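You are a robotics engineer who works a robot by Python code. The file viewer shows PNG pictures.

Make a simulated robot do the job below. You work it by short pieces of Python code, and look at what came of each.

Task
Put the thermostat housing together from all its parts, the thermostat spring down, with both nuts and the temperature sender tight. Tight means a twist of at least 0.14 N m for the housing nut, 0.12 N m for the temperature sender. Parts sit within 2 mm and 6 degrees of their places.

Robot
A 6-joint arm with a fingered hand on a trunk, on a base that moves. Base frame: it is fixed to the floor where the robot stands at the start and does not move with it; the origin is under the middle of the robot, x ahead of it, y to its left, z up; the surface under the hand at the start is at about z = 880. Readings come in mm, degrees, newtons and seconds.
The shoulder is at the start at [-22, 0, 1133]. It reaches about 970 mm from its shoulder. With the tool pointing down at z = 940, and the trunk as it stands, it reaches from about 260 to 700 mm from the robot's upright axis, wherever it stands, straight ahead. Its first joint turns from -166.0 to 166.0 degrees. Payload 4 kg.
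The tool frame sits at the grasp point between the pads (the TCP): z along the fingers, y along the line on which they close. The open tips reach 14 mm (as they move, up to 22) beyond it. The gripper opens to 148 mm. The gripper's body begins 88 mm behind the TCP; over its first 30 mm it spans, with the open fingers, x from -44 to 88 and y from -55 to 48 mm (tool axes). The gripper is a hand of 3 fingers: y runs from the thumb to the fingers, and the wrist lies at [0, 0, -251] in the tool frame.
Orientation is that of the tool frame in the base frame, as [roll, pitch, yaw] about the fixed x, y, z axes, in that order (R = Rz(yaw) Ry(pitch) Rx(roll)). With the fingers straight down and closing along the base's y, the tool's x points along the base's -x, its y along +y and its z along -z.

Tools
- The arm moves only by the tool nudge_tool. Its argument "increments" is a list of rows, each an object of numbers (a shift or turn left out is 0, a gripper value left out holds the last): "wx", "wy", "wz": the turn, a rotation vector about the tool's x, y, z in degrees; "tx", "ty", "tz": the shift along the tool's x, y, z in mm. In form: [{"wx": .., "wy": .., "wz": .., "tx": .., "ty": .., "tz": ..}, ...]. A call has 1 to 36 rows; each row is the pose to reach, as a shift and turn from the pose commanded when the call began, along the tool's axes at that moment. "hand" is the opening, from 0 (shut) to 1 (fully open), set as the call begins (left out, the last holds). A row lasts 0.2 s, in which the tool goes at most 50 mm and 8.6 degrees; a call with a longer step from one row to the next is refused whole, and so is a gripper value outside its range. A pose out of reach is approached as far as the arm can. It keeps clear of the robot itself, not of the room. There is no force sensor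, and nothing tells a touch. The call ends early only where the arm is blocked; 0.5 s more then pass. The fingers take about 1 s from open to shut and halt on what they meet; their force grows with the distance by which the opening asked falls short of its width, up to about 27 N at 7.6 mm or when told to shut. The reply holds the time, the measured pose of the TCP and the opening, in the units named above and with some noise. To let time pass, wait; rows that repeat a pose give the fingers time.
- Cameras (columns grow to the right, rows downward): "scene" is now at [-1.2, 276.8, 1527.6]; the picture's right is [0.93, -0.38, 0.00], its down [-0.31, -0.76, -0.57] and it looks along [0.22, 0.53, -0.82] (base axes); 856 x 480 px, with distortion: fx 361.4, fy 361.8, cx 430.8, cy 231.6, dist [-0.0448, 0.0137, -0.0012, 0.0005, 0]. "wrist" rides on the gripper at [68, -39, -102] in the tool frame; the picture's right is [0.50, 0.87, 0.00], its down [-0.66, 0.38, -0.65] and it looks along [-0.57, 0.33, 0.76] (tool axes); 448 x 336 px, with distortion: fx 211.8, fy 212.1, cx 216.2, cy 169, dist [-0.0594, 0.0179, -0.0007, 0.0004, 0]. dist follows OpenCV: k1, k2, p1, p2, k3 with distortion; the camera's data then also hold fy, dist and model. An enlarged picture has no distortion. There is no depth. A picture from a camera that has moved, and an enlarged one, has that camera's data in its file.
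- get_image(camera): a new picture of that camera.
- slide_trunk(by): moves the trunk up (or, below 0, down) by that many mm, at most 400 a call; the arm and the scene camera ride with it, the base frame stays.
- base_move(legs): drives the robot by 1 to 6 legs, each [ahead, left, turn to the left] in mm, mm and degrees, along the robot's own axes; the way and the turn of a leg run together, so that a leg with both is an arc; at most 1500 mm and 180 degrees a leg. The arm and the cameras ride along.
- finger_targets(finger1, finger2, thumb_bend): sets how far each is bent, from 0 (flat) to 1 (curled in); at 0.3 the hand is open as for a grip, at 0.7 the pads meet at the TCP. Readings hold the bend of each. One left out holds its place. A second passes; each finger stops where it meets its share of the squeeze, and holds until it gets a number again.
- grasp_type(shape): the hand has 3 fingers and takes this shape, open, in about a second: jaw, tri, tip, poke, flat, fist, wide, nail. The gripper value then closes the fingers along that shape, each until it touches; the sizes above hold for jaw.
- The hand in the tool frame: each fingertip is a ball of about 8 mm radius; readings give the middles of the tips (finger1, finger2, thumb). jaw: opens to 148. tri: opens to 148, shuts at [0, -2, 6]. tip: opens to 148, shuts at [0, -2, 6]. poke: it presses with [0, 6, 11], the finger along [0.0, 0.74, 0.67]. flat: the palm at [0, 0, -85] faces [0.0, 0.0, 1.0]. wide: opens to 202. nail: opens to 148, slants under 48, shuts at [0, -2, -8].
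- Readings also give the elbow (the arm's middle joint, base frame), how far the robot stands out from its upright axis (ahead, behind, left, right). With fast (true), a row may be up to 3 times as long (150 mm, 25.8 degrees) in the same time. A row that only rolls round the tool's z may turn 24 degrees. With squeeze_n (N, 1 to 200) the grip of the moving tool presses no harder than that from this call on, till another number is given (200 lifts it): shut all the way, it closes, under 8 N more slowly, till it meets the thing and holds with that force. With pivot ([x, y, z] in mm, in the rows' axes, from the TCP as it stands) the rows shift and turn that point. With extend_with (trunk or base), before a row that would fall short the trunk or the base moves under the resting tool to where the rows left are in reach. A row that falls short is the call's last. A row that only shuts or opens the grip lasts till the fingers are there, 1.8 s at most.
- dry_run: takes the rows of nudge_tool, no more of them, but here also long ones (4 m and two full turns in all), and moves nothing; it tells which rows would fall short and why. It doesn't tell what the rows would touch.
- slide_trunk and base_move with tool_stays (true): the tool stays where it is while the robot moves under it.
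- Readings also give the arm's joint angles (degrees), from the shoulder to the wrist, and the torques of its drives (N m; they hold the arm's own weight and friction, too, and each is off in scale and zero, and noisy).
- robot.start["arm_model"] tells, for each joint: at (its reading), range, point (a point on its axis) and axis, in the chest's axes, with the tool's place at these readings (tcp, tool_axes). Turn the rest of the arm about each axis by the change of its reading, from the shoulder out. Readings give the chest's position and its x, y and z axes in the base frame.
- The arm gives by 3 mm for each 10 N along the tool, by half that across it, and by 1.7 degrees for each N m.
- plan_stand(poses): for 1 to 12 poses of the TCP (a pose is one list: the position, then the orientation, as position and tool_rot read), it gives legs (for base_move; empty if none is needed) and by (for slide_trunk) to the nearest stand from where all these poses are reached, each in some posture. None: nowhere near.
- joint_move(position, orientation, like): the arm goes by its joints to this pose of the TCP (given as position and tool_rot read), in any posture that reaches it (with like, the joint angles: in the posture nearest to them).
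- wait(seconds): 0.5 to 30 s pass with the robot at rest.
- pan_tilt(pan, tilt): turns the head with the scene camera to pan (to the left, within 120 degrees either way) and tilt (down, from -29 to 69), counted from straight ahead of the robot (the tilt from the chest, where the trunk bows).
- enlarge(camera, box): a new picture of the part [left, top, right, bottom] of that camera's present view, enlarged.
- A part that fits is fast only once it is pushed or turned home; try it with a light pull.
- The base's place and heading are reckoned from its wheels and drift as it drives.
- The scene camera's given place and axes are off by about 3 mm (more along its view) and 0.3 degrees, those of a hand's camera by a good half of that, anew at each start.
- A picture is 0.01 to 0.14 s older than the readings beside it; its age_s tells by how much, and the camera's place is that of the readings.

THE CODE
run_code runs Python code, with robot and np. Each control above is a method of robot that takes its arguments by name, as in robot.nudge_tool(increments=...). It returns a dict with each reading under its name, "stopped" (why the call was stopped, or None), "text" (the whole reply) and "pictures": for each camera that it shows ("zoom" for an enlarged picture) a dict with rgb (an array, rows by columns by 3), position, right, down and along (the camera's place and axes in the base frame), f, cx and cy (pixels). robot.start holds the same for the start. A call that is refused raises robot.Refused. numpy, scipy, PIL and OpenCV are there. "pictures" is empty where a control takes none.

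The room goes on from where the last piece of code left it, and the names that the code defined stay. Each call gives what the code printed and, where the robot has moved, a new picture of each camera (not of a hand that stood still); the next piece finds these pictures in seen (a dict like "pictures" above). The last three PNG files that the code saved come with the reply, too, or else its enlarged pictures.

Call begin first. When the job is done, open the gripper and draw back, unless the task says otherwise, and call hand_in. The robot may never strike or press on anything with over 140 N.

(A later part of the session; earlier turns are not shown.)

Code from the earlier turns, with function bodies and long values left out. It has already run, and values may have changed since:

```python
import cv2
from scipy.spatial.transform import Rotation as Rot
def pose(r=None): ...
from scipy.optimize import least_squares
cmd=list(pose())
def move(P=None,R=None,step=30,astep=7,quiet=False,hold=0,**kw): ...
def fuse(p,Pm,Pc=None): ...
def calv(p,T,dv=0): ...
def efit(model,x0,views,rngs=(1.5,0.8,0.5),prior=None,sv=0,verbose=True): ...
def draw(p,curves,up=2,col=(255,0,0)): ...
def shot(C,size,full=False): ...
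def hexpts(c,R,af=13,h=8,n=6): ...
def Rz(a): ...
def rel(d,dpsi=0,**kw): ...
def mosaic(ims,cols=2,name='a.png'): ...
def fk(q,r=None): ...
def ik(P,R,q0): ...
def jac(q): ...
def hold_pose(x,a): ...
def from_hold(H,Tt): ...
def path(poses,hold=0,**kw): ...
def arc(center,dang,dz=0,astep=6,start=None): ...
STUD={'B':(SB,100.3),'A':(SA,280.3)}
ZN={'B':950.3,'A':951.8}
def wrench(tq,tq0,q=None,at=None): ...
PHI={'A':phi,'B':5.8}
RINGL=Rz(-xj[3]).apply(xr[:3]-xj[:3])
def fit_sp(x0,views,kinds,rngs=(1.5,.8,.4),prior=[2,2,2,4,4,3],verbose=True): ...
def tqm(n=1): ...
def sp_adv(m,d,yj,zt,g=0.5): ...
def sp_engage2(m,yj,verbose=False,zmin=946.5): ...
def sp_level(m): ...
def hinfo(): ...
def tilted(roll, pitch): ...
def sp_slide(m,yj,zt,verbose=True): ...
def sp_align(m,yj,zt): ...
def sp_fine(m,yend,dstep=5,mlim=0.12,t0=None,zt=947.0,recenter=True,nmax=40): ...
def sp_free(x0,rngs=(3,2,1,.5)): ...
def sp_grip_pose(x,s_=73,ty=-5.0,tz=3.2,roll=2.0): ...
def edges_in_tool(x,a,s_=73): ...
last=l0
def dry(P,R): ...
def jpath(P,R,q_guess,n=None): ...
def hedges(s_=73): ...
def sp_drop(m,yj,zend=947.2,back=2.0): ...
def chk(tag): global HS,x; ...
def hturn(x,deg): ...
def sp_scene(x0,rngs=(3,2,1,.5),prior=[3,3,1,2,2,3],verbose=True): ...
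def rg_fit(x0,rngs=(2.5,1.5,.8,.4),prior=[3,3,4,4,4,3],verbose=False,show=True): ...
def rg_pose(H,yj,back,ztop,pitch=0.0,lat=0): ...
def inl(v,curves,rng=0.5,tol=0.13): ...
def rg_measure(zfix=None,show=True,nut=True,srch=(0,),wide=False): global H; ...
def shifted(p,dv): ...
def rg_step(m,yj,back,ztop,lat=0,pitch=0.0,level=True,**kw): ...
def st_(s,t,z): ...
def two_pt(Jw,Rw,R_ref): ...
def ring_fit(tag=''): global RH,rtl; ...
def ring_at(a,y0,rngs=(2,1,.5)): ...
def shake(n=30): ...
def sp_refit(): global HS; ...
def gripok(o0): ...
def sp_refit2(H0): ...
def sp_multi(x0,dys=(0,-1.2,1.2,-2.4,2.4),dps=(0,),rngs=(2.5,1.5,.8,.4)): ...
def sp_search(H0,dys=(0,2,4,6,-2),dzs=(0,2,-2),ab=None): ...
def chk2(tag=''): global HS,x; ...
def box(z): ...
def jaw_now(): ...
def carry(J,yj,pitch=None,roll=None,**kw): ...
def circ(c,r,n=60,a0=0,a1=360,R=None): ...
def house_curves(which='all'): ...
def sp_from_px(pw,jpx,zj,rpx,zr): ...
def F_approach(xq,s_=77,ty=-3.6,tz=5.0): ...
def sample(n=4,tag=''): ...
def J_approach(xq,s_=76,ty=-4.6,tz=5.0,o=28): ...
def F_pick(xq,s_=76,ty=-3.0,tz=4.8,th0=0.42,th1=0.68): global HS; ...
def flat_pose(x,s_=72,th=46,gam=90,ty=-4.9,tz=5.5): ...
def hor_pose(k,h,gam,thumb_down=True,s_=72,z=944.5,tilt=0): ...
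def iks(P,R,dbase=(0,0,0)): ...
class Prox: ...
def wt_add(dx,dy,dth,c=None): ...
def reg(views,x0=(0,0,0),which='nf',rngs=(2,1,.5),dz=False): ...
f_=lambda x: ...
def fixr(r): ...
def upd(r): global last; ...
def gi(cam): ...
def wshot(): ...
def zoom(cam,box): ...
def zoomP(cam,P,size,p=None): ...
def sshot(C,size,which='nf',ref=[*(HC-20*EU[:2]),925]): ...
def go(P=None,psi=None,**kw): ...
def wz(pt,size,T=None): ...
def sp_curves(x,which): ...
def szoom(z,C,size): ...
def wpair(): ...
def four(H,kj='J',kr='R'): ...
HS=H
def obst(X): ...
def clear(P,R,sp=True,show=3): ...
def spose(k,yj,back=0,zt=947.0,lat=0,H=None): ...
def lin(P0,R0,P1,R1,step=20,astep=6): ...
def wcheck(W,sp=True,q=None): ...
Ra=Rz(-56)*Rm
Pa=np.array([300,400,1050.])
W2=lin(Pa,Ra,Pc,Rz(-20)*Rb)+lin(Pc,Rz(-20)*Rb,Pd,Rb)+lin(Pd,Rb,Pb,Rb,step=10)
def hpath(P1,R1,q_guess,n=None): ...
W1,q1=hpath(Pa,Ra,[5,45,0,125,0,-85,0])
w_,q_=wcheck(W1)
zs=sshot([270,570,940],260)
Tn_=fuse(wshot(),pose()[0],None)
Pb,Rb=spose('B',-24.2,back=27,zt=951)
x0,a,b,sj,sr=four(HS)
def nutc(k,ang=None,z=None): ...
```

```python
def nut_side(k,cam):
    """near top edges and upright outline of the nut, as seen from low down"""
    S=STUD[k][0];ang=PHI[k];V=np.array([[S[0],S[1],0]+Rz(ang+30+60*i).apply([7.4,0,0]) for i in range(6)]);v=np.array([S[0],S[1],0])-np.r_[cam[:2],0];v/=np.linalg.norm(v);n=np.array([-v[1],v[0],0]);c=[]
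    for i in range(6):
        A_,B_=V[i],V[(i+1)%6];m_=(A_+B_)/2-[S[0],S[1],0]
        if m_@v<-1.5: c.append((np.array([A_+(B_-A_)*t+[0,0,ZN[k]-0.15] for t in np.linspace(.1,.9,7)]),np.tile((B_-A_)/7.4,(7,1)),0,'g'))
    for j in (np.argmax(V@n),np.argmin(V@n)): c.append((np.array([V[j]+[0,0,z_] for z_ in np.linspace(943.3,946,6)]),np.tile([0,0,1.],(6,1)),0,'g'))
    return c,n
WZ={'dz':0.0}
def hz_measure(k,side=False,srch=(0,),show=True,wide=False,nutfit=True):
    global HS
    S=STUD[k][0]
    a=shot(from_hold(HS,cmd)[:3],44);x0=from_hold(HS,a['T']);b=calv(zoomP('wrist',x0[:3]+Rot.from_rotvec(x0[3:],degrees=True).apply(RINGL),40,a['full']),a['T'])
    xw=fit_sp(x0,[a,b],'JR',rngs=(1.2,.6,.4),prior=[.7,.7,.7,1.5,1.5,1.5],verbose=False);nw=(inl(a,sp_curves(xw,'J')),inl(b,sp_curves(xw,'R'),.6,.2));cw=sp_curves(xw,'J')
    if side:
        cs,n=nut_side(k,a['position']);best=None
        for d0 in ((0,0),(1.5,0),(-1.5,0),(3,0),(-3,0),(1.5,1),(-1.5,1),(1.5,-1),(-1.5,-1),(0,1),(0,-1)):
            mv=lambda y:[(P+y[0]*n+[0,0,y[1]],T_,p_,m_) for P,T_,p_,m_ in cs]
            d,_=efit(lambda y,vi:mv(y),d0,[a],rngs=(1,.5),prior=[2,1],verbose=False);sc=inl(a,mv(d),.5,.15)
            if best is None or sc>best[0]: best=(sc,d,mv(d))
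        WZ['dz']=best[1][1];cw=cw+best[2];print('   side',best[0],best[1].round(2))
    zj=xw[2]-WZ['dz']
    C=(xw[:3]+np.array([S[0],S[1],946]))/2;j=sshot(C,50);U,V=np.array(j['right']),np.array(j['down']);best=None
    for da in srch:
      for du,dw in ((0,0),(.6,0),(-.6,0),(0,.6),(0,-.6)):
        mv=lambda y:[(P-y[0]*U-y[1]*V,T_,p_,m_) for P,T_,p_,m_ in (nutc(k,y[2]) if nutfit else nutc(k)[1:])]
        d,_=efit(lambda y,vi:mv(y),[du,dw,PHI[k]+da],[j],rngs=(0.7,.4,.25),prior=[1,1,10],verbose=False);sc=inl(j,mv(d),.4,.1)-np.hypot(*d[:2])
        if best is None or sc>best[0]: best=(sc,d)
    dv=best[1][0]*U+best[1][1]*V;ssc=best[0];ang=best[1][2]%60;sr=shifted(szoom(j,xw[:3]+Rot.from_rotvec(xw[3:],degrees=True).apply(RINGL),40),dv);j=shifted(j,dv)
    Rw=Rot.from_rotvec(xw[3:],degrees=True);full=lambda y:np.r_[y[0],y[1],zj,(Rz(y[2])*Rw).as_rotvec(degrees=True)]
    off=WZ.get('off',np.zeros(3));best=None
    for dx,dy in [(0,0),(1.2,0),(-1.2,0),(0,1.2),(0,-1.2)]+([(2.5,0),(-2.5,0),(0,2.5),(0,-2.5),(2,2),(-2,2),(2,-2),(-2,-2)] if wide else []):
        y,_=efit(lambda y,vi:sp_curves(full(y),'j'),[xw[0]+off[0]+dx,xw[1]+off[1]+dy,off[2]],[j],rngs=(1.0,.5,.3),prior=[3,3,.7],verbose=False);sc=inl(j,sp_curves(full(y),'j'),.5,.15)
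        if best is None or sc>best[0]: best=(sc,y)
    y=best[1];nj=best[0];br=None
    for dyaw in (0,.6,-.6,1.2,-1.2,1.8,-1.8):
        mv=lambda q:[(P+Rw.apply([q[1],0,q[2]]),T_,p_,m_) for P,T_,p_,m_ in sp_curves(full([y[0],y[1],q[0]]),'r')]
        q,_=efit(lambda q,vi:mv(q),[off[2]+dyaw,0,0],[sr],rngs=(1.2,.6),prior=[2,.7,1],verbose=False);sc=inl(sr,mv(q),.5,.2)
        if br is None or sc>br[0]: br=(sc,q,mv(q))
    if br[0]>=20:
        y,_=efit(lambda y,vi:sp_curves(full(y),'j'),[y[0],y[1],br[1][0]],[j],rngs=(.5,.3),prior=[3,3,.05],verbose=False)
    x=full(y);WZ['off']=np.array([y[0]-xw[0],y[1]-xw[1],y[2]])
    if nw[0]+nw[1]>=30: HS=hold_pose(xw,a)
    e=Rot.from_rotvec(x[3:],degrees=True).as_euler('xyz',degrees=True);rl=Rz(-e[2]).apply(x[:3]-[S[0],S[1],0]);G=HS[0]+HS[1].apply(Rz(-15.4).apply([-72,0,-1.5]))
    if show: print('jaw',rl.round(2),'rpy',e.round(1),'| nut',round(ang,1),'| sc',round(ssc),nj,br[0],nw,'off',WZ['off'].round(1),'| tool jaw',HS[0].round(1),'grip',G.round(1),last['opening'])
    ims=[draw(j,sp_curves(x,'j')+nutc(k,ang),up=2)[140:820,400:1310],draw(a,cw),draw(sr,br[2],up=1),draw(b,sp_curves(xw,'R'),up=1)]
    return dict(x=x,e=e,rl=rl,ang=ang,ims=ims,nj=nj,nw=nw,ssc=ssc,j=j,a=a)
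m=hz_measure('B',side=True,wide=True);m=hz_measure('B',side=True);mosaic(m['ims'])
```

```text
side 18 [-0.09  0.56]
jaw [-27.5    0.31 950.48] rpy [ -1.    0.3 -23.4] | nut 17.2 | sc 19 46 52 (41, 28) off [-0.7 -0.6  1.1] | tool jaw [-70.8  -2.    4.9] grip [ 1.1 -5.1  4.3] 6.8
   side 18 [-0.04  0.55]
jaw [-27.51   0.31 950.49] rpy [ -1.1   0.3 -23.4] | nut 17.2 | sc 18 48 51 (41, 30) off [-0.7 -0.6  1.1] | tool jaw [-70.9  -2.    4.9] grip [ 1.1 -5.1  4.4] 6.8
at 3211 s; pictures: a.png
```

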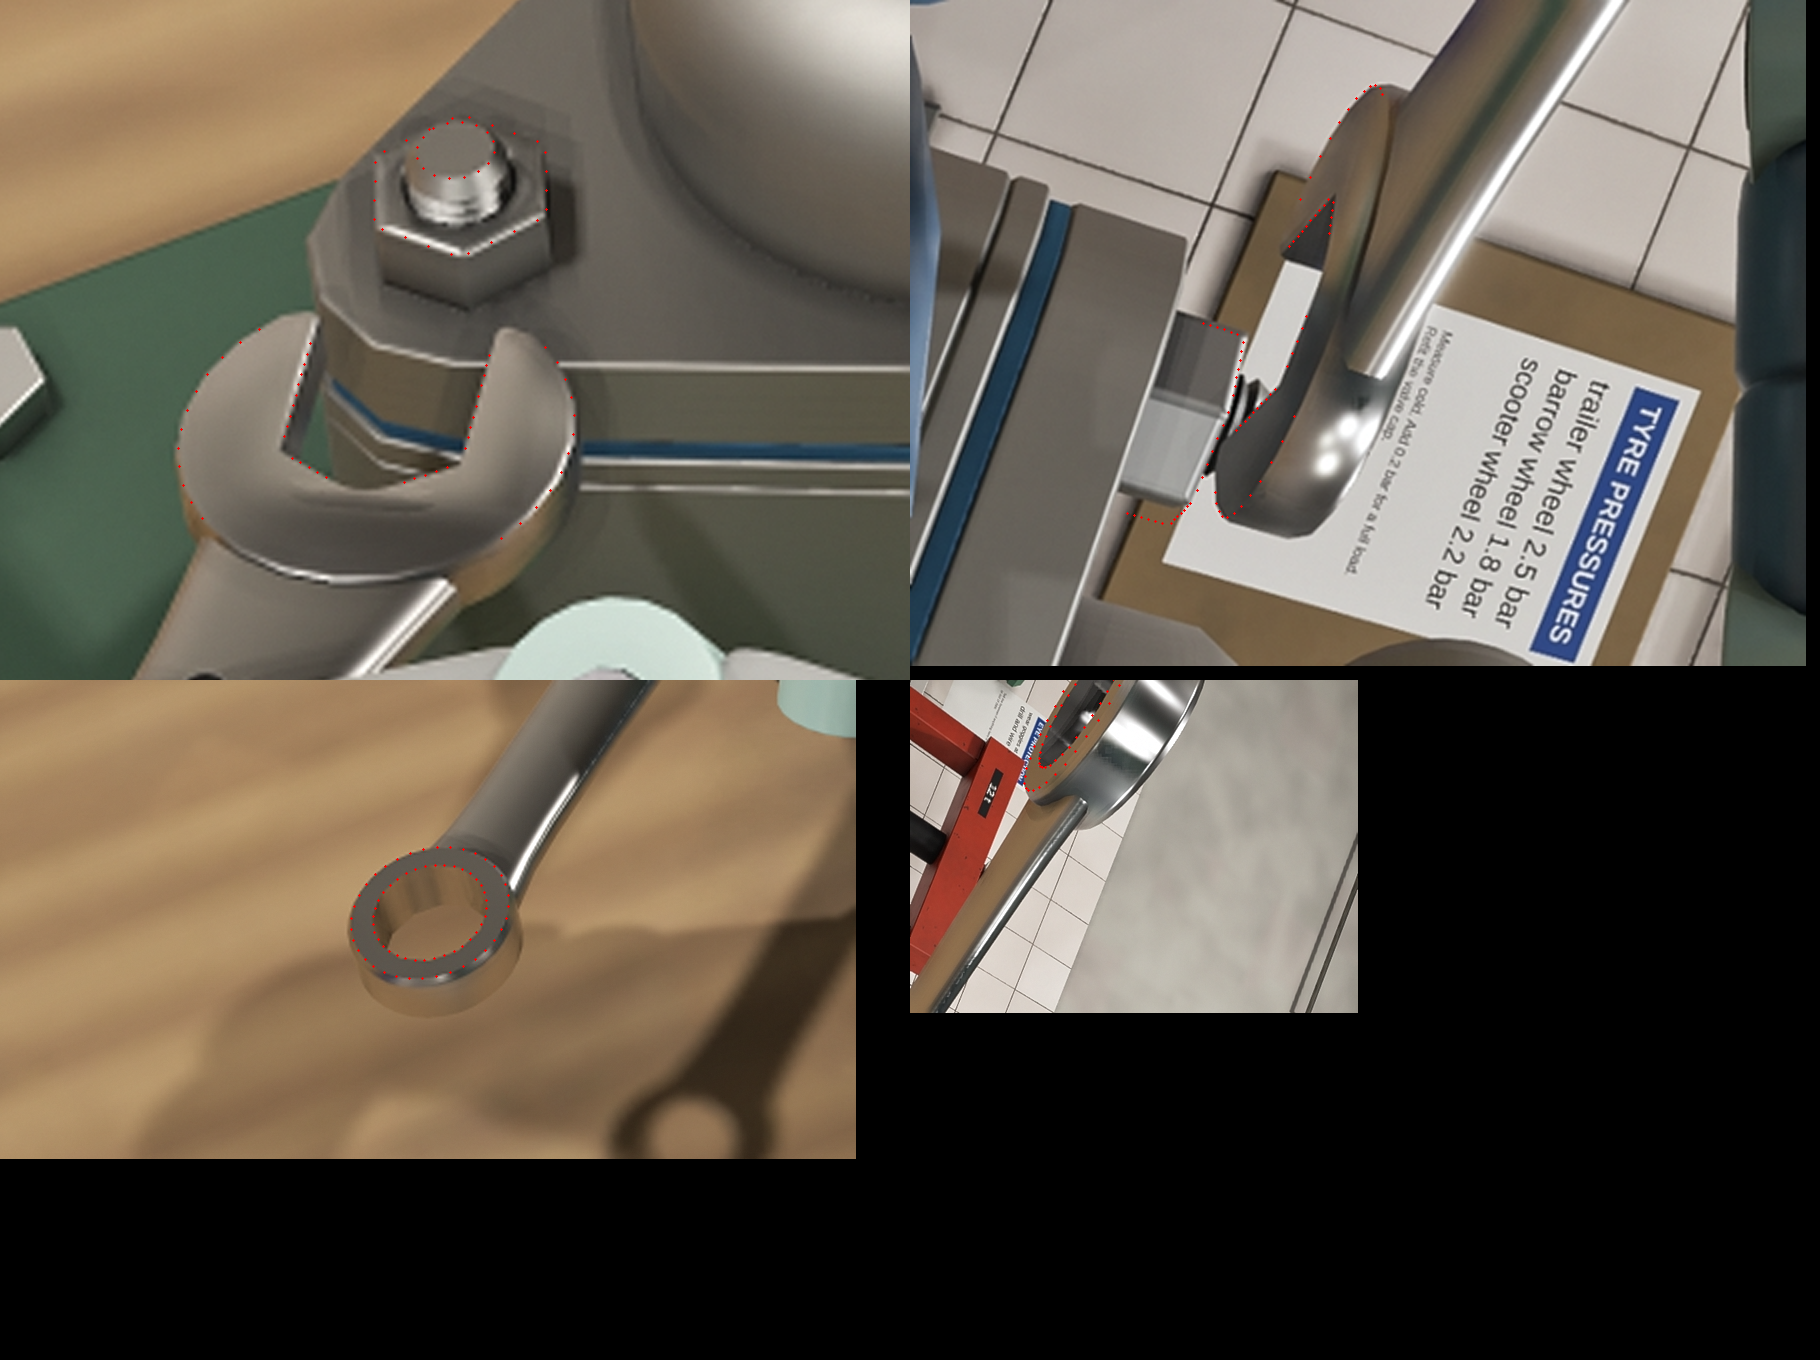

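```python
k='B';S=STUD[k][0];PHI['B']=17.2;yj=-12.8
def hz_to(m,k,back,yj,zt=947.1,lat=0,level=True,**kw):
    S=STUD[k][0];J=np.array([S[0],S[1],zt])+Rz(yj).apply([-back,lat,0]);x=m['x'];Rj=Rot.from_rotvec(x[3:],degrees=True)
    D=Rz(yj)*Rj.inv() if level else Rz((yj-m['e'][2]+180)%360-180)
    P_,R_=J+D.apply(cmd[0]-x[:3]),D*cmd[1];c=clear(P_,R_,2,1)[0];assert c[0]>2,c
    kw.setdefault('step',3);kw.setdefault('astep',3);kw.setdefault('hold',2);return move(P_,R_,quiet=True,**kw)
hz_to(m,k,24,yj,948.5);m=hz_measure(k,side=True,wide=True)
hz_to(m,k,19,yj,947.3);m=hz_measure(k,side=True);print(clear(*cmd,2));mosaic(m['ims'])
```

```text
side 18 [0.44 0.87]
jaw [-23.78  -0.32 948.79] rpy [  0.3  -0.  -12.8] | nut 17.6 | sc 19 43 55 (44, 31) off [-0.8 -0.5  1.2] | tool jaw [-70.9  -2.    4.9] grip [ 1.1 -5.   4.6] 6.8
   side 17 [0.51 0.18]
jaw [-19.01   0.67 947.26] rpy [  0.2   0.1 -12.8] | nut 18.6 | sc 18 49 53 (45, 31) off [-0.6 -0.6  1.3] | tool jaw [-70.9  -2.    4.9] grip [ 1.1 -5.   4.7] 6.8
[(12.9, 'thk', 'bench'), (14.0, 'box', 'bench'), (14.1, 'cam', 'bench')]
at 3214 s; pictures: scene, wrist, a.png
```

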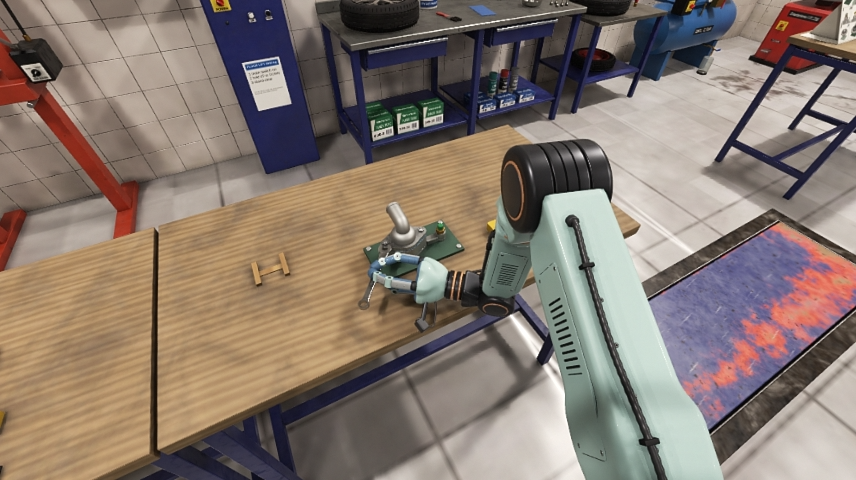

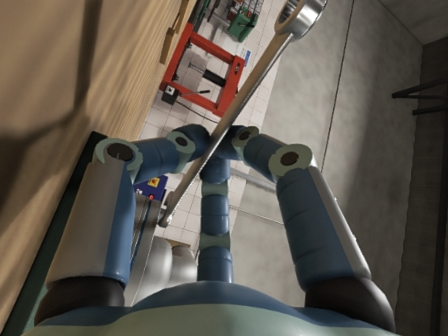

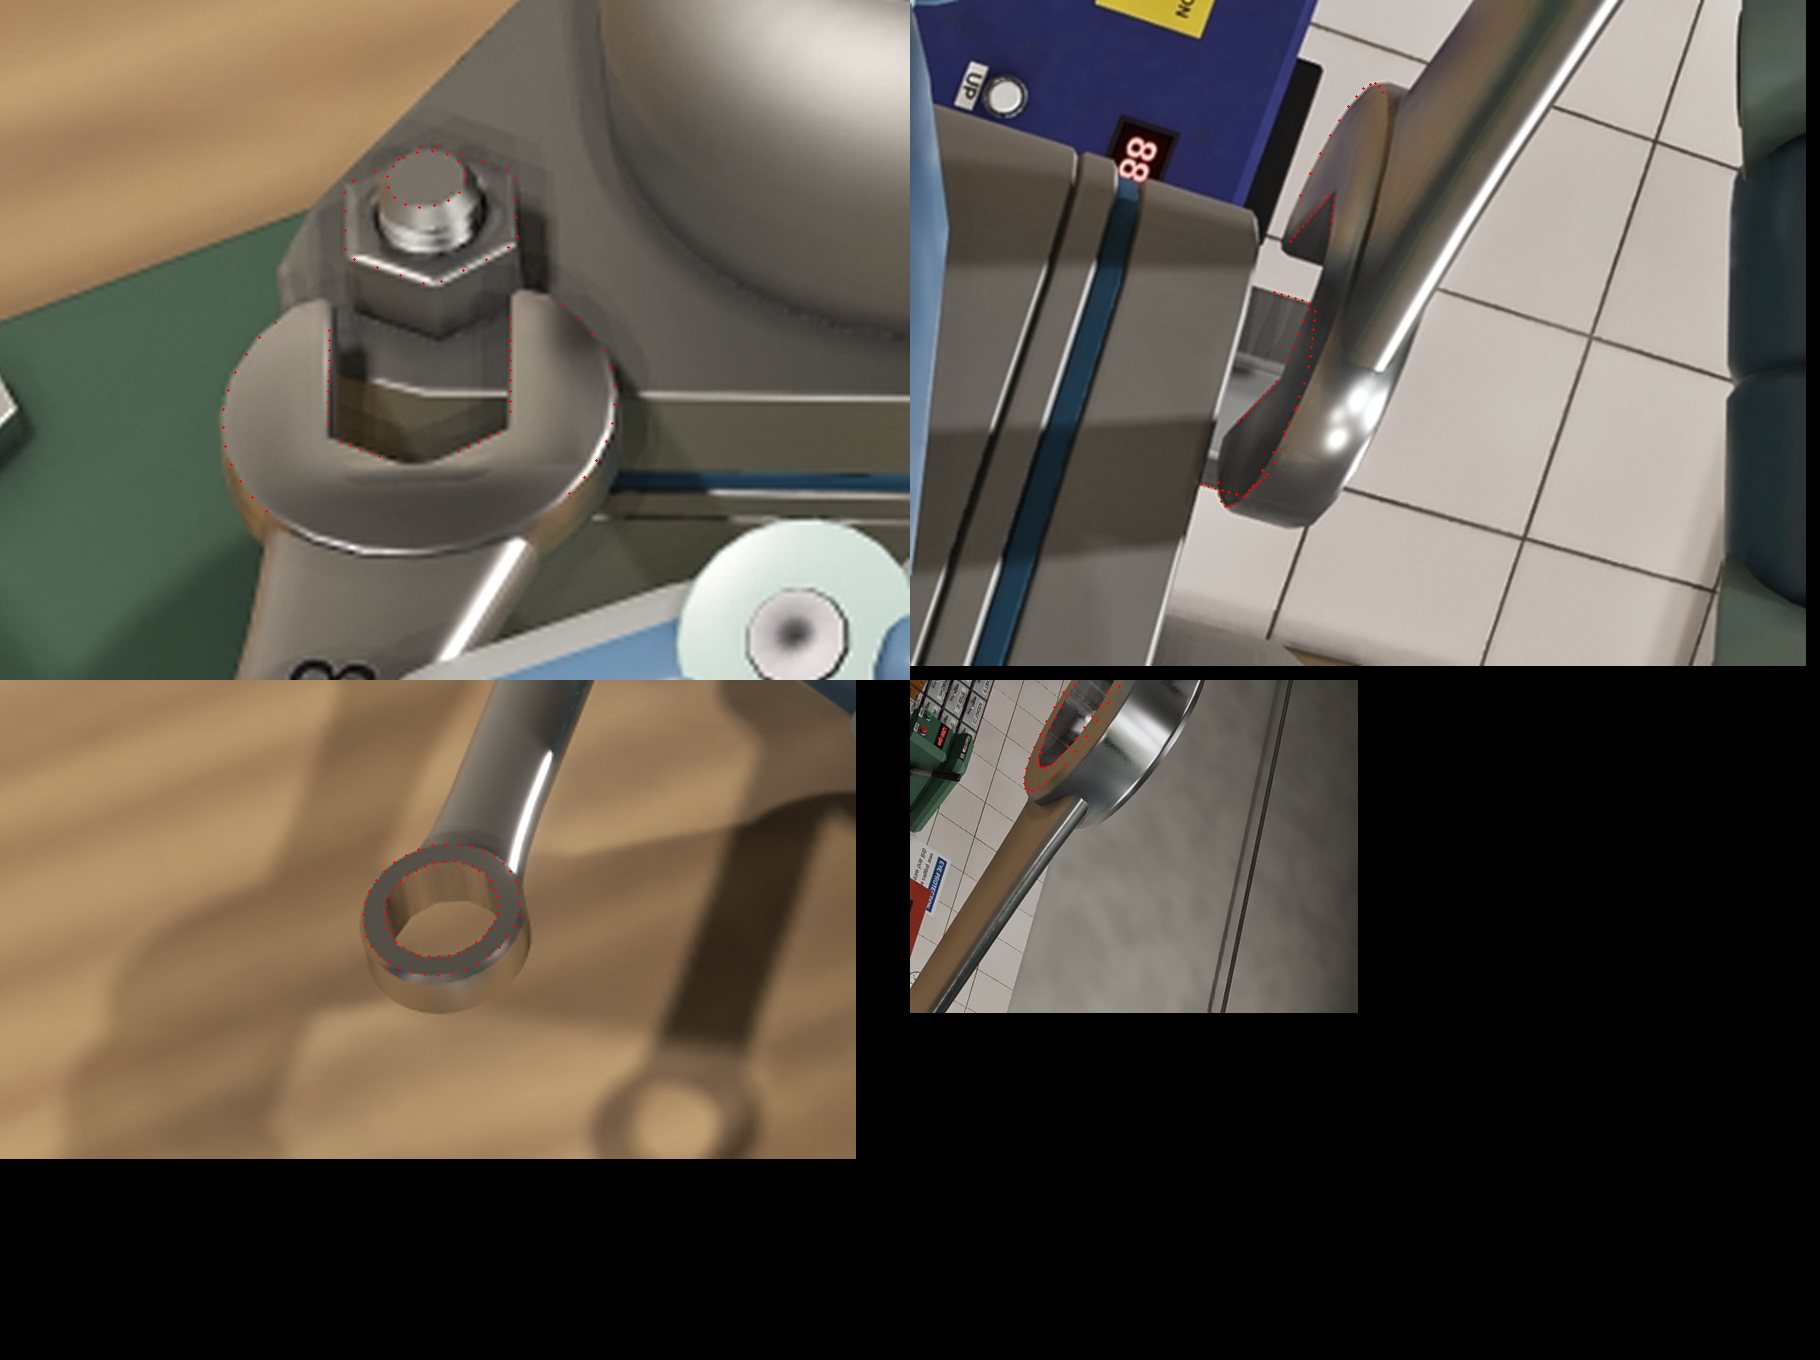

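```python
WZ['dz']=0.55
def hz_slide(m,k,yj,zt=947.2,flim=4.0,nmax=30):
    t0=tqm(3);o0=last['opening']
    for it in range(nmax):
        al,lat,z_=m['rl']
        if al>-1.6: return m,True
        d=min(2.0,-14.0-al) if al<-15 else (0.9 if al<-10 else min(2.0,-0.9-al))
        if -14.6<al<-12 and abs(lat)>0.45: d=0
        rel(Rz(yj).apply([d,np.clip(-lat*0.6,-.5,.5),np.clip((zt-z_)*0.35,-.4,.4)]),quiet=True,hold=2)
        F=Rz(-yj).apply(wrench(last['joint torques'],t0));print('F',F.round(1),end=' ');m=hz_measure(k,nutfit=al<-9)
        assert abs(last['opening']-o0)<1.5,'grip changed'
        if np.linalg.norm(F[:2])>flim:
            print('catch');rel(Rz(yj).apply([-3.5,0,0]),quiet=True,hold=2);return hz_measure(k),False
    return m,False
m,ok=hz_slide(m,k,yj);print(ok);mosaic(m['ims'])
```

```text
F [ 0.2  0.3 -0.1] jaw [-16.28  -0.68 946.64] rpy [  0.1   0.1 -12.8] | nut 19.7 | sc 19 46 53 (40, 30) off [-0.7 -0.9  1.4] | tool jaw [-70.9  -2.    5. ] grip [ 1.1 -4.9  4.9] 6.8
F [0.1 0.1 0. ] jaw [-14.43   0.4  946.94] rpy [  0.1  -0.  -12.8] | nut 17.8 | sc 18 43 55 (31, 30) off [-0.4 -0.5  1.4] | tool jaw [-70.9  -2.    5. ] grip [ 1.1 -4.9  5. ] 6.8
F [0.1 0.2 0.1] jaw [-13.46   0.24 946.83] rpy [  0.1   0.1 -12.8] | nut 17.8 | sc 18 45 52 (32, 30) off [ 0.4 -0.6  1.5] | tool jaw [-70.9  -2.    5. ] grip [ 1.1 -4.9  4.9] 6.8
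F [0.1 0.2 0. ] jaw [-12.05   0.2  947.18] rpy [  0.1   0.1 -12.8] | nut 18.7 | sc 16 47 56 (43, 30) off [ 0.2 -0.6  1.4] | tool jaw [-70.9  -2.    5. ] grip [ 1.1 -4.9  4.9] 6.8
F [ 0.3  0.6 -0.1] jaw [-12.11   0.19 947.15] rpy [  0.1   0.1 -12.8] | nut 18.5 | sc 17 48 54 (43, 30) off [-0.1 -0.4  1.3] | tool jaw [-70.9  -2.    5. ] grip [ 1.1 -5.   4.8] 6.8
F [ 0.2  0.3 -0. ] jaw [-11.53   0.09 947.53] rpy [  0.1   0.1 -12.8] | nut 18.9 | sc 18 48 54 (36, 30) off [-0.7 -0.7  1.3] | tool jaw [-70.9  -2.    4.9] grip [ 1.1 -5.   4.8] 6.8
F [0.2 0.2 0. ] jaw [-10.39   0.12 947.42] rpy [ -1.4   0.3 -12.5] | nut 18.9 | sc 18 45 55 (42, 33) off [-0.9 -0.6  1.4] | tool jaw [-70.9  -1.8   5. ] grip [ 1.1 -4.9  4.5] 6.8
F [0.2 0.5 0. ] jaw [ -9.07   0.18 946.94] rpy [ -1.4   0.2 -12.4] | nut 19.4 | sc 19 43 51 (42, 33) off [-0.1 -0.2  1.1] | tool jaw [-70.9  -1.8   5.1] grip [ 1.1 -5.   4.2] 6.8
F [0.2 0.  0.2] jaw [ -7.76   0.14 947.27] rpy [ -1.1   0.1 -12.3] | nut 19.1 | sc 19 41 54 (37, 33) off [-0.8 -1.   0.8] | tool jaw [-70.9  -1.8   5.3] grip [ 1.1 -5.   4. ] 6.8
F [0.7 0.2 0.1] jaw [ -5.06   0.13 946.6 ] rpy [ -0.7   0.4 -12.2] | nut 17.2 | sc 10 43 54 (35, 15) off [-0.3 -0.4  1.3] | tool jaw [-70.8  -2.4   5.5] grip [ 1.1 -5.3  4.5] 6.8
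F [0.7 0.1 0.2] jaw [ -3.47   0.04 947.24] rpy [ -0.8   0.3 -12. ] | nut 17.2 | sc 10 44 55 (32, 12) off [-0.1 -0.6  1.5] | tool jaw [-70.3  -2.3   5.2] grip [ 1.6 -5.4  4.3] 6.8
F [0.7 0.2 0.2] jaw [ -1.81   0.03 947.6 ] rpy [ -0.8   0.2 -11.9] | nut 17.2 | sc 10 37 55 (27, 11) off [-0.3 -0.   2.2] | tool jaw [-70.1  -2.1   5.1] grip [ 1.9 -5.3  4.7] 6.8
F [1.1 0.5 0.1] jaw [ -0.39   0.1  946.85] rpy [ -1.    0.1 -11.9] | nut 17.2 | sc 10 35 54 (22, 15) off [ 1.3 -0.1  1.9] | tool jaw [-70.   -2.    4.9] grip [ 2.  -5.4  4.2] 6.8
True
at 3224 s; pictures: scene, wrist, a.png
```

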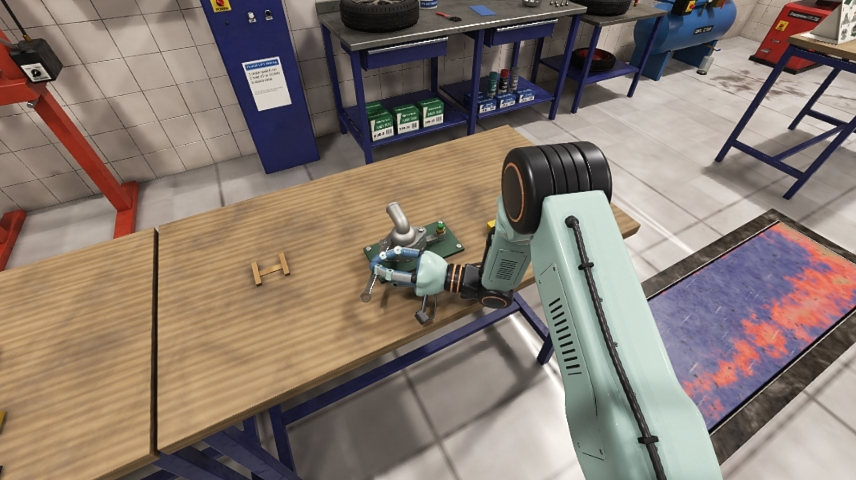

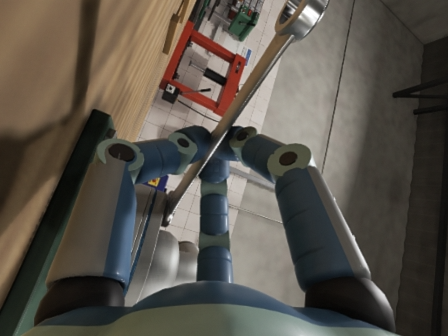

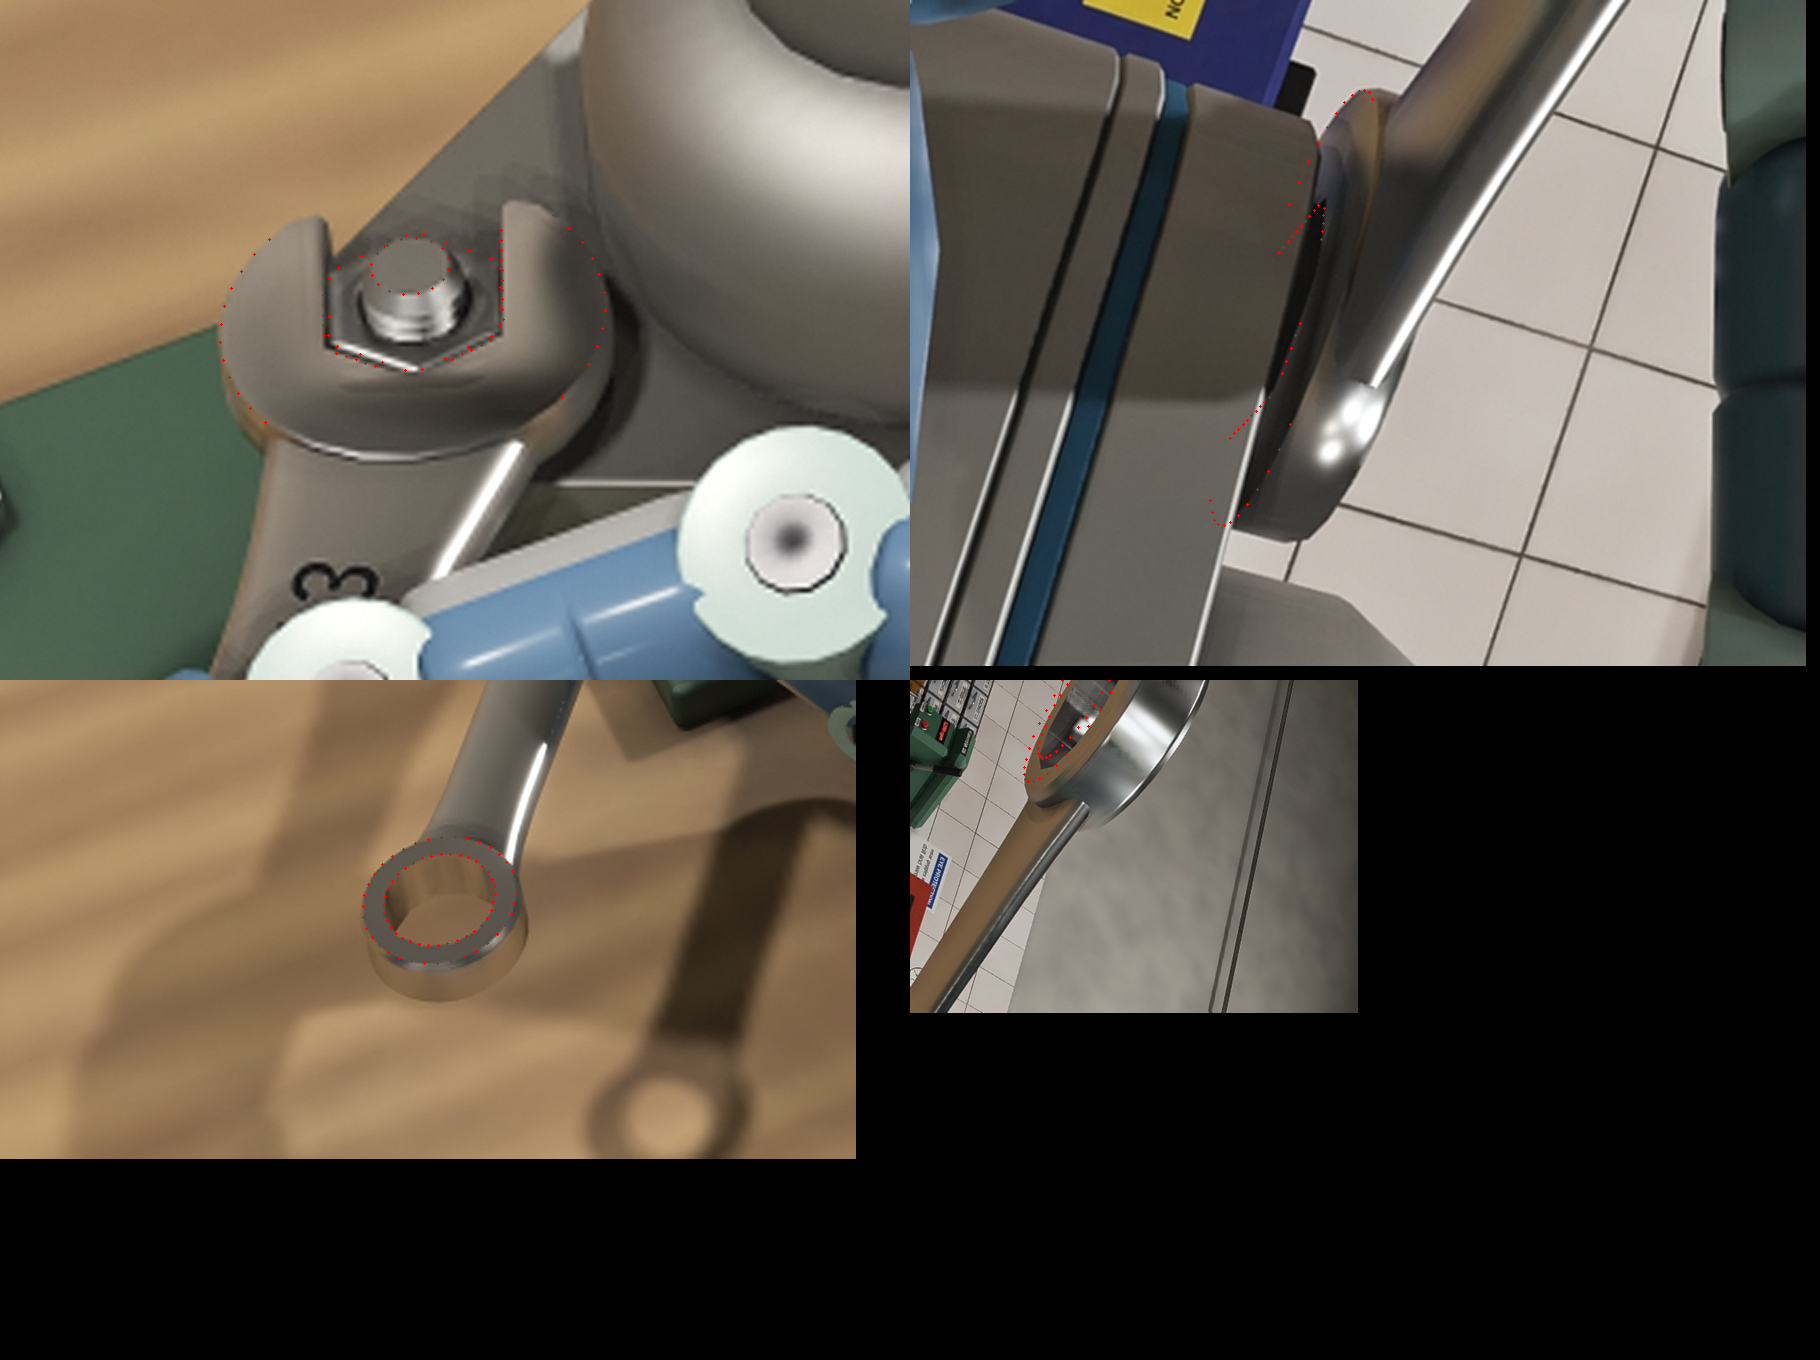

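```python
def sc_measure(k,x0,zt=947.1):
    """spanner on the nut: scene camera only"""
    S=STUD[k][0];j=sshot([S[0],S[1],946],50);U,V=np.array(j['right']),np.array(j['down']);best=None
    for du,dw in ((0,0),(.6,0),(-.6,0),(0,.6),(0,-.6)):
        mv=lambda y:[(*circ(S-y[0]*U-y[1]*V,2.95,24),0,'g')]
        d,_=efit(lambda y,vi:mv(y),[du,dw],[j],rngs=(0.7,.4,.25),prior=[1,1],verbose=False);sc=inl(j,mv(d),.4,.1)-2*np.hypot(*d)
        if best is None or sc>best[0]: best=(sc,d)
    dv=best[1][0]*U+best[1][1]*V;y0=Rot.from_rotvec(x0[3:],degrees=True).as_euler('xyz',degrees=True)[2]
    full=lambda y:np.r_[y[0],y[1],zt,0,0,y[2]]
    sr=shifted(szoom(j,full([*x0[:2],y0])[:3]+Rz(y0).apply(RINGL),44),dv);j=shifted(j,dv);br=None
    for dyaw in np.arange(-2.4,6.1,.6):
        mv=lambda q:[(P+Rz(y0).apply([q[1],0,0])+[0,0,q[2]],T_,p_,m_) for P,T_,p_,m_ in sp_curves(full([x0[0],x0[1],q[0]]),'r')]
        if inl(sr,mv([y0+dyaw,0,0]),1.2,1.2)<10: continue
        q,_=efit(lambda q,vi:mv(q),[y0+dyaw,0,0],[sr],rngs=(1.2,.6),prior=[2,1,1],verbose=False);sc=inl(sr,mv(q),.5,.2)
        if br is None or sc>br[0]: br=(sc,q,mv(q))
    yaw=br[1][0] if br and br[0]>=22 else y0;best=None
    for dx,dy in ((0,0),(1,0),(-1,0),(0,1),(0,-1)):
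        y,_=efit(lambda y,vi:sp_curves(full(y),'j'),[x0[0]+dx,x0[1]+dy,yaw],[j],rngs=(.9,.5,.3),prior=[3,3,.05 if br and br[0]>=22 else 3],verbose=False);sc=inl(j,sp_curves(full(y),'j'),.5,.15)
        if best is None or sc>best[0]: best=(sc,y)
    x=full(best[1]);rl=Rz(-x[5]).apply(x[:3]-[S[0],S[1],0])
    return dict(x=x,e=np.array([0,0,x[5]]),rl=rl,nj=best[0],nr=br[0] if br else 0,j=j,ims=[draw(j,sp_curves(x,'j'),up=2)[140:820,400:1310],draw(sr,br[2] if br else [],up=1)])
def grav1(r): return 0.125*abs(r['joint torques'][1])*np.sin(np.radians(r['joint angles'][0]))
def ftan(r,r0,k):
    S=STUD[k][0];P_=np.array(r['position']);e=P_-[S[0],S[1],P_[2]];L=np.linalg.norm(e);t=np.array([e[1],-e[0],0])/L
    lev=(jac(np.array(r['joint angles'],float))[:3,0])@t
    return ((r['joint torques'][0]-grav1(r))-(r0['joint torques'][0]-grav1(r0)))/lev
def turn(m,k,dang,dstep=2.0,flim=2.5,r0=None,t0=None):
    S=STUD[k][0];o0=last['opening'];done=0;r0=r0 or dict(last);t0=np.array(last['joint torques']) if t0 is None else t0
    while done<dang-1e-6:
        d=min(dstep,dang-done);y=m['e'][2];c=Rz(y).apply([np.clip((-0.6-m['rl'][0])*0.35,-.4,.4),0,0]) if m['nj']>=20 else np.zeros(3)
        W_=arc(S,-d,astep=1.0,start=(cmd[0]+c,cmd[1]));cl=clear(*W_[-1],2,1)[0];assert cl[0]>2,cl
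        path(W_,hold=2);done+=d;x0=m['x'].copy();x0[3:]=(Rz(-d)*Rot.from_rotvec(x0[3:],degrees=True)).as_rotvec(degrees=True)
        W=wrench(last['joint torques'],t0,at=[*S[:2],944]);f=ftan(last,r0,k);m=sc_measure(k,x0)
        print(round(done,1),'hand',round(last['tool_rot'][2],1),'sp',round(m['e'][2],1),m['rl'].round(2),'| Ft',round(f,2),'F',Rz(-y).apply(W[:3]).round(1),'M',W[3].round(3),'|',m['nj'],m['nr'],last['fingertips'],last['opening'])
        assert abs(last['opening']-o0)<1.5,'grip changed'
        if f>flim: print('load');break
    return m,r0,t0
HS=(np.array([-70.9,-2.0,5.0]),HS[1])
m=sc_measure(k,m['x']);print(m['rl'],m['e'],m['nj'],m['nr']);t0=tqm(3);r0=dict(last);r0['joint torques']=t0.tolist()
m,r0,t0=turn(m,k,16,2.0,flim=2.2,r0=r0,t0=t0);mosaic(m['ims']+[cv2.resize(wshot()['rgb'],None,fx=2,fy=2)])
```

```text
[ -0.56   0.1  947.1 ] [  0.     0.   -11.88] 33 55
2.0 hand 148.4 sp -13.3 [ -0.69   0.02 947.1 ] | Ft 0.39 F [-0.1 -0.  -0.1] M 0.2 | 31 57 [[3.3, 1.0, 2.8], [-2.7, -0.4, 4.3], [0.3, -8.8, 3.2]] 5.6
4.0 hand 146.5 sp -14.6 [ -0.62   0.07 947.1 ] | Ft 2.69 F [ 0.3  2.1 -0.1] M 0.06 | 31 55 [[3.3, 1.0, 2.8], [-2.7, -0.4, 4.3], [0.3, -8.8, 3.2]] 5.5
load
at 3226 s; pictures: scene, wrist, a.png
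```

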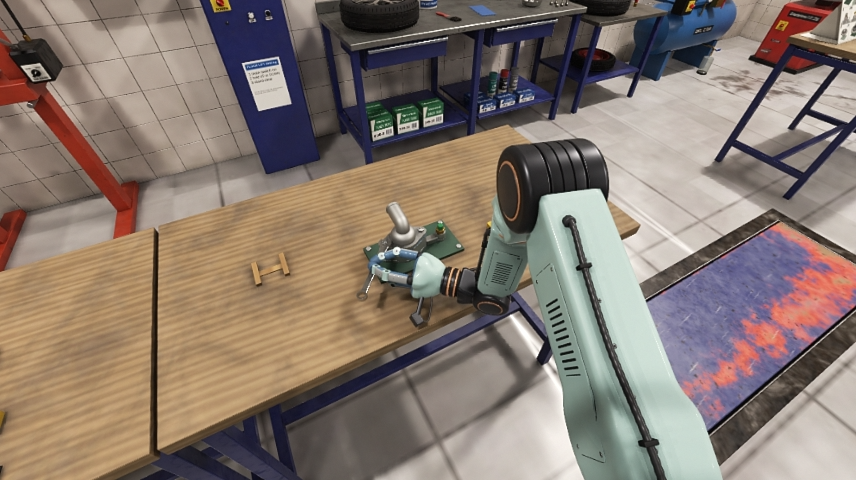

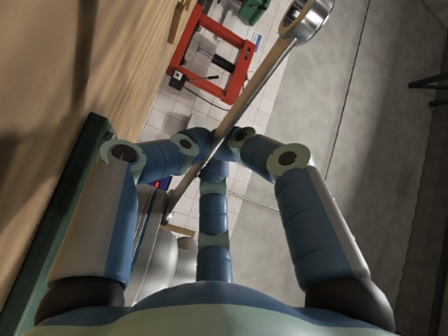

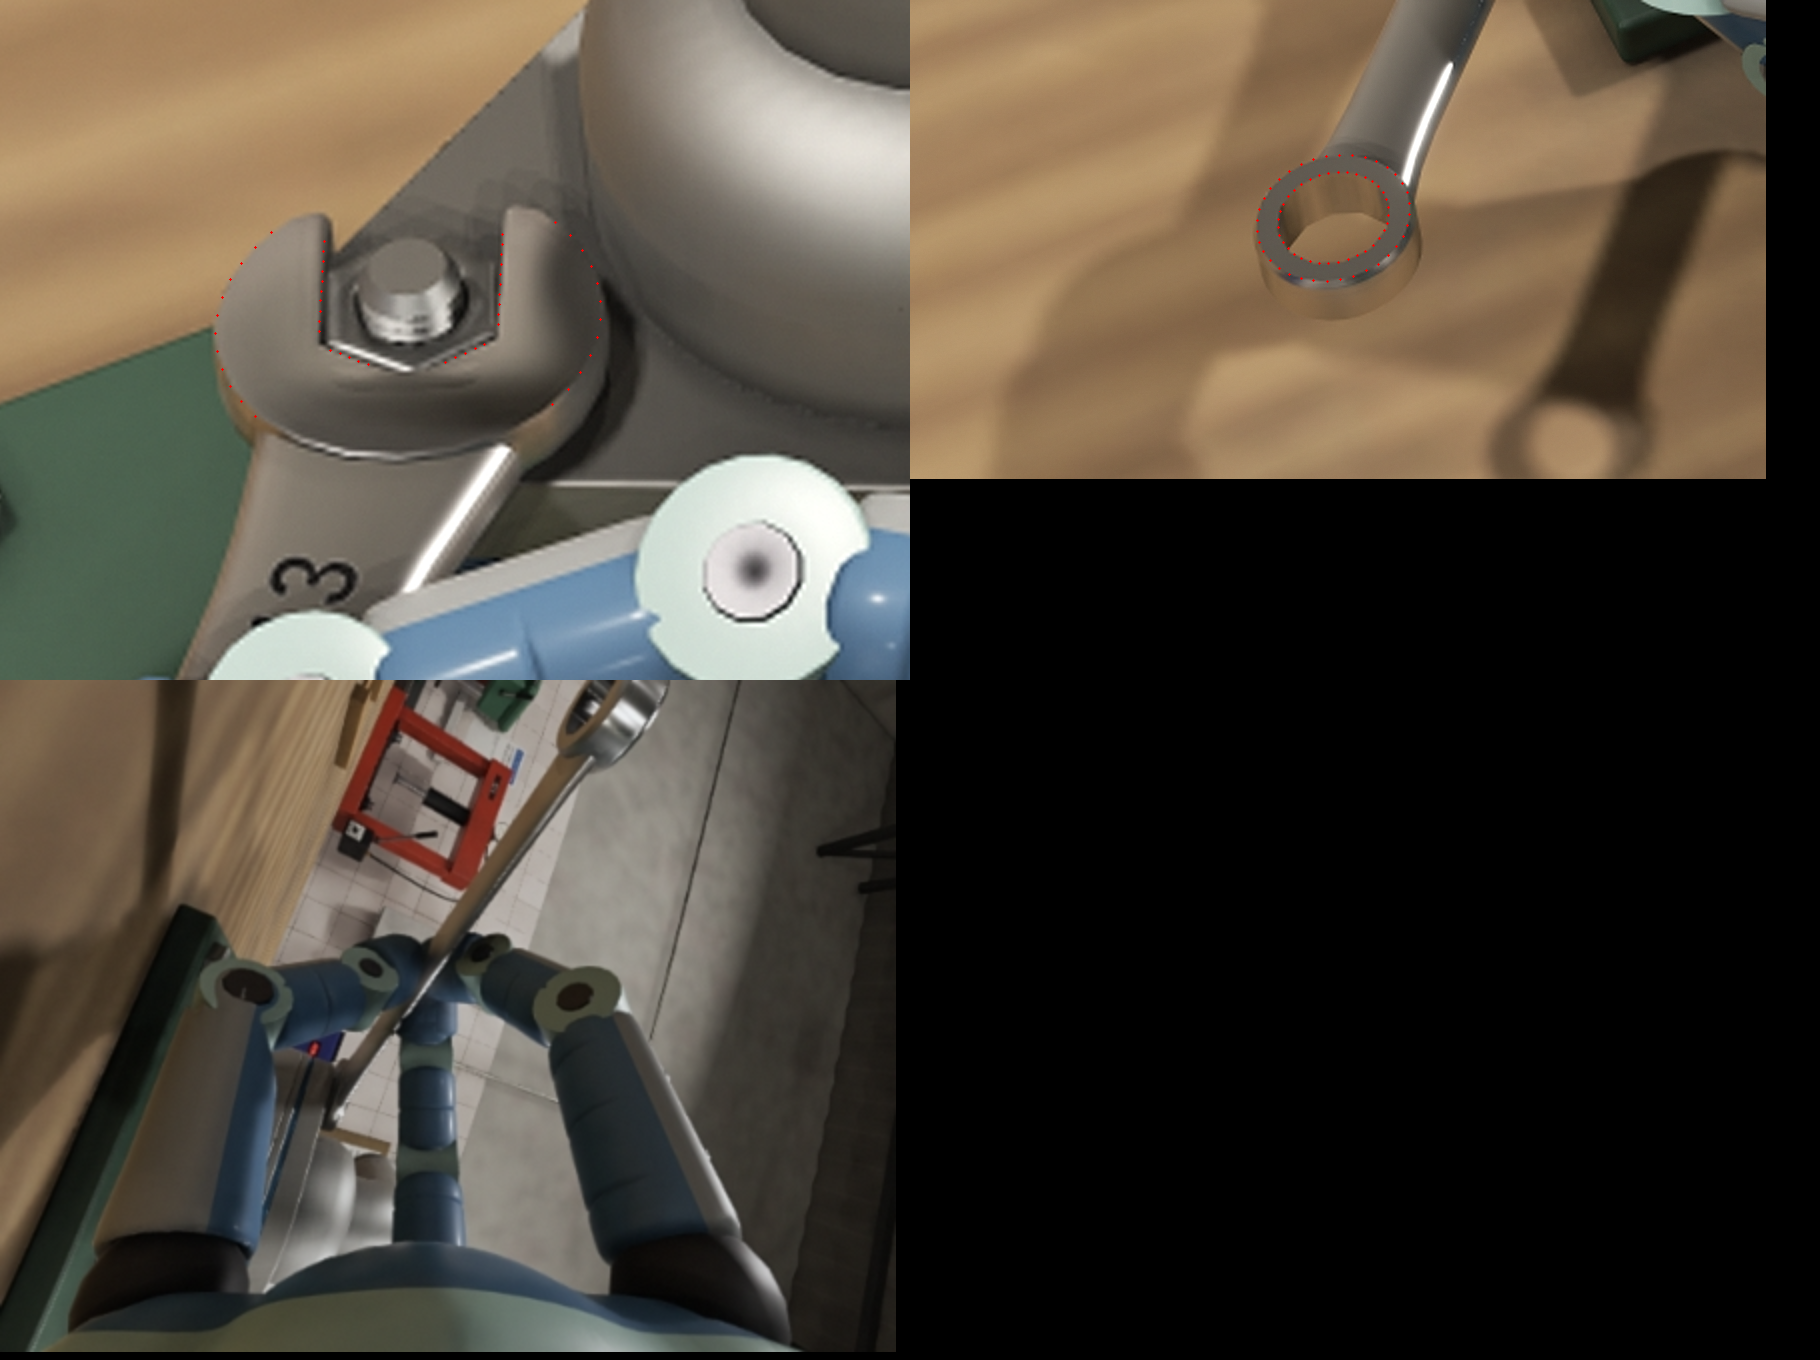

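```python
m,r0,t0=turn(m,k,10,1.0,flim=4.3,r0=r0,t0=t0);print(t0,last['joint torques']);sample(2)
mosaic(m['ims']+[cv2.resize(wshot()['rgb'],None,fx=2,fy=2),cv2.resize(wz([0,-6,5],40)['rgb'],None,fx=2,fy=2)])
```

```text
1.0 hand 145.5 sp -15.8 [ -0.6    0.06 947.1 ] | Ft 1.51 F [-0.3  1.5 -0.4] M -0.238 | 29 54 [[3.3, 1.0, 2.8], [-3.1, -0.8, 4.5], [0.3, -8.8, 3.2]] 5.2
2.0 hand 144.5 sp -16.9 [ -0.17   0.06 947.1 ] | Ft 0.76 F [ 0.7  1.6 -0.1] M -0.323 | 31 56 [[4.5, -0.9, 2.7], [-3.1, -0.8, 4.5], [0.3, -8.8, 3.2]] 5.2
3.0 hand 143.5 sp -18.3 [ -0.23   0.04 947.1 ] | Ft 0.49 F [-0.7  0.2 -0.2] M 0.029 | 32 57 [[3.7, 0.7, 3.4], [-3.1, -0.8, 4.5], [0.3, -8.8, 3.2]] 5.2
4.0 hand 142.5 sp -18.5 [ -0.1    0.02 947.1 ] | Ft 1.07 F [-1.4  0.6  0.2] M -0.205 | 33 56 [[3.8, -0.6, 2.9], [-3.1, -0.8, 4.5], [0.3, -8.8, 3.2]] 5.2
5.0 hand 141.5 sp -19.8 [ -0.12   0.05 947.1 ] | Ft 1.35 F [-0.6  0.9 -0.5] M 0.012 | 33 55 [[2.2, -0.7, 2.1], [-2.8, -1.4, 4.8], [0.3, -8.8, 3.2]] 5.0
6.0 hand 140.5 sp -20.2 [ -0.14   0.06 947.1 ] | Ft -0.53 F [ 1.   0.6 -0.2] M -0.087 | 33 56 [[2.2, -0.7, 2.1], [-2.8, -1.4, 4.8], [0.3, -8.8, 3.2]] 4.8
7.0 hand 139.4 sp -21.4 [ -0.35   0.09 947.1 ] | Ft 0.63 F [-1.4  0.2  0.1] M -0.158 | 31 55 [[2.2, -0.7, 2.1], [-2.8, -1.4, 4.8], [0.3, -8.8, 3.2]] 4.4
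8.0 hand 138.6 sp -22.1 [ -0.24   0.08 947.1 ] | Ft 3.57 F [-2.1  1.9  0.4] M -0.271 | 30 53 [[2.2, -0.7, 2.1], [-2.8, -1.4, 4.8], [0.3, -8.8, 3.2]] 4.4
9.0 hand 137.4 sp -22.7 [ -0.35   0.08 947.1 ] | Ft 4.64 F [-2.   2.5 -0.2] M -0.14 | 31 55 [[2.2, -0.7, 2.1], [-2.8, -1.4, 4.8], [0.3, -8.8, 3.2]] 4.4
load
[  0.94 -20.13  -0.02  -2.02   0.35  -1.36   0.  ] [-1.01, -19.48, 0.0, -1.67, -0.33, -1.41, 0.04]
 3233.4 [[2.2, -0.7, 2.1], [-2.8, -1.4, 4.8], [0.3, -8.8, 3.2]] [0.73, 0.72, 0.67] 4.4 [-0.84, -19.23, 0.0, -1.51, -0.33, -1.46, 0.02]
 3233.7 [[2.2, -0.7, 2.1], [-2.8, -1.4, 4.8], [0.3, -8.8, 3.2]] [0.73, 0.72, 0.67] 4.4 [-1.0, -19.33, -0.09, -1.48, -0.35, -1.45, -0.01]
at 3234 s; pictures: scene, wrist, a.png
```

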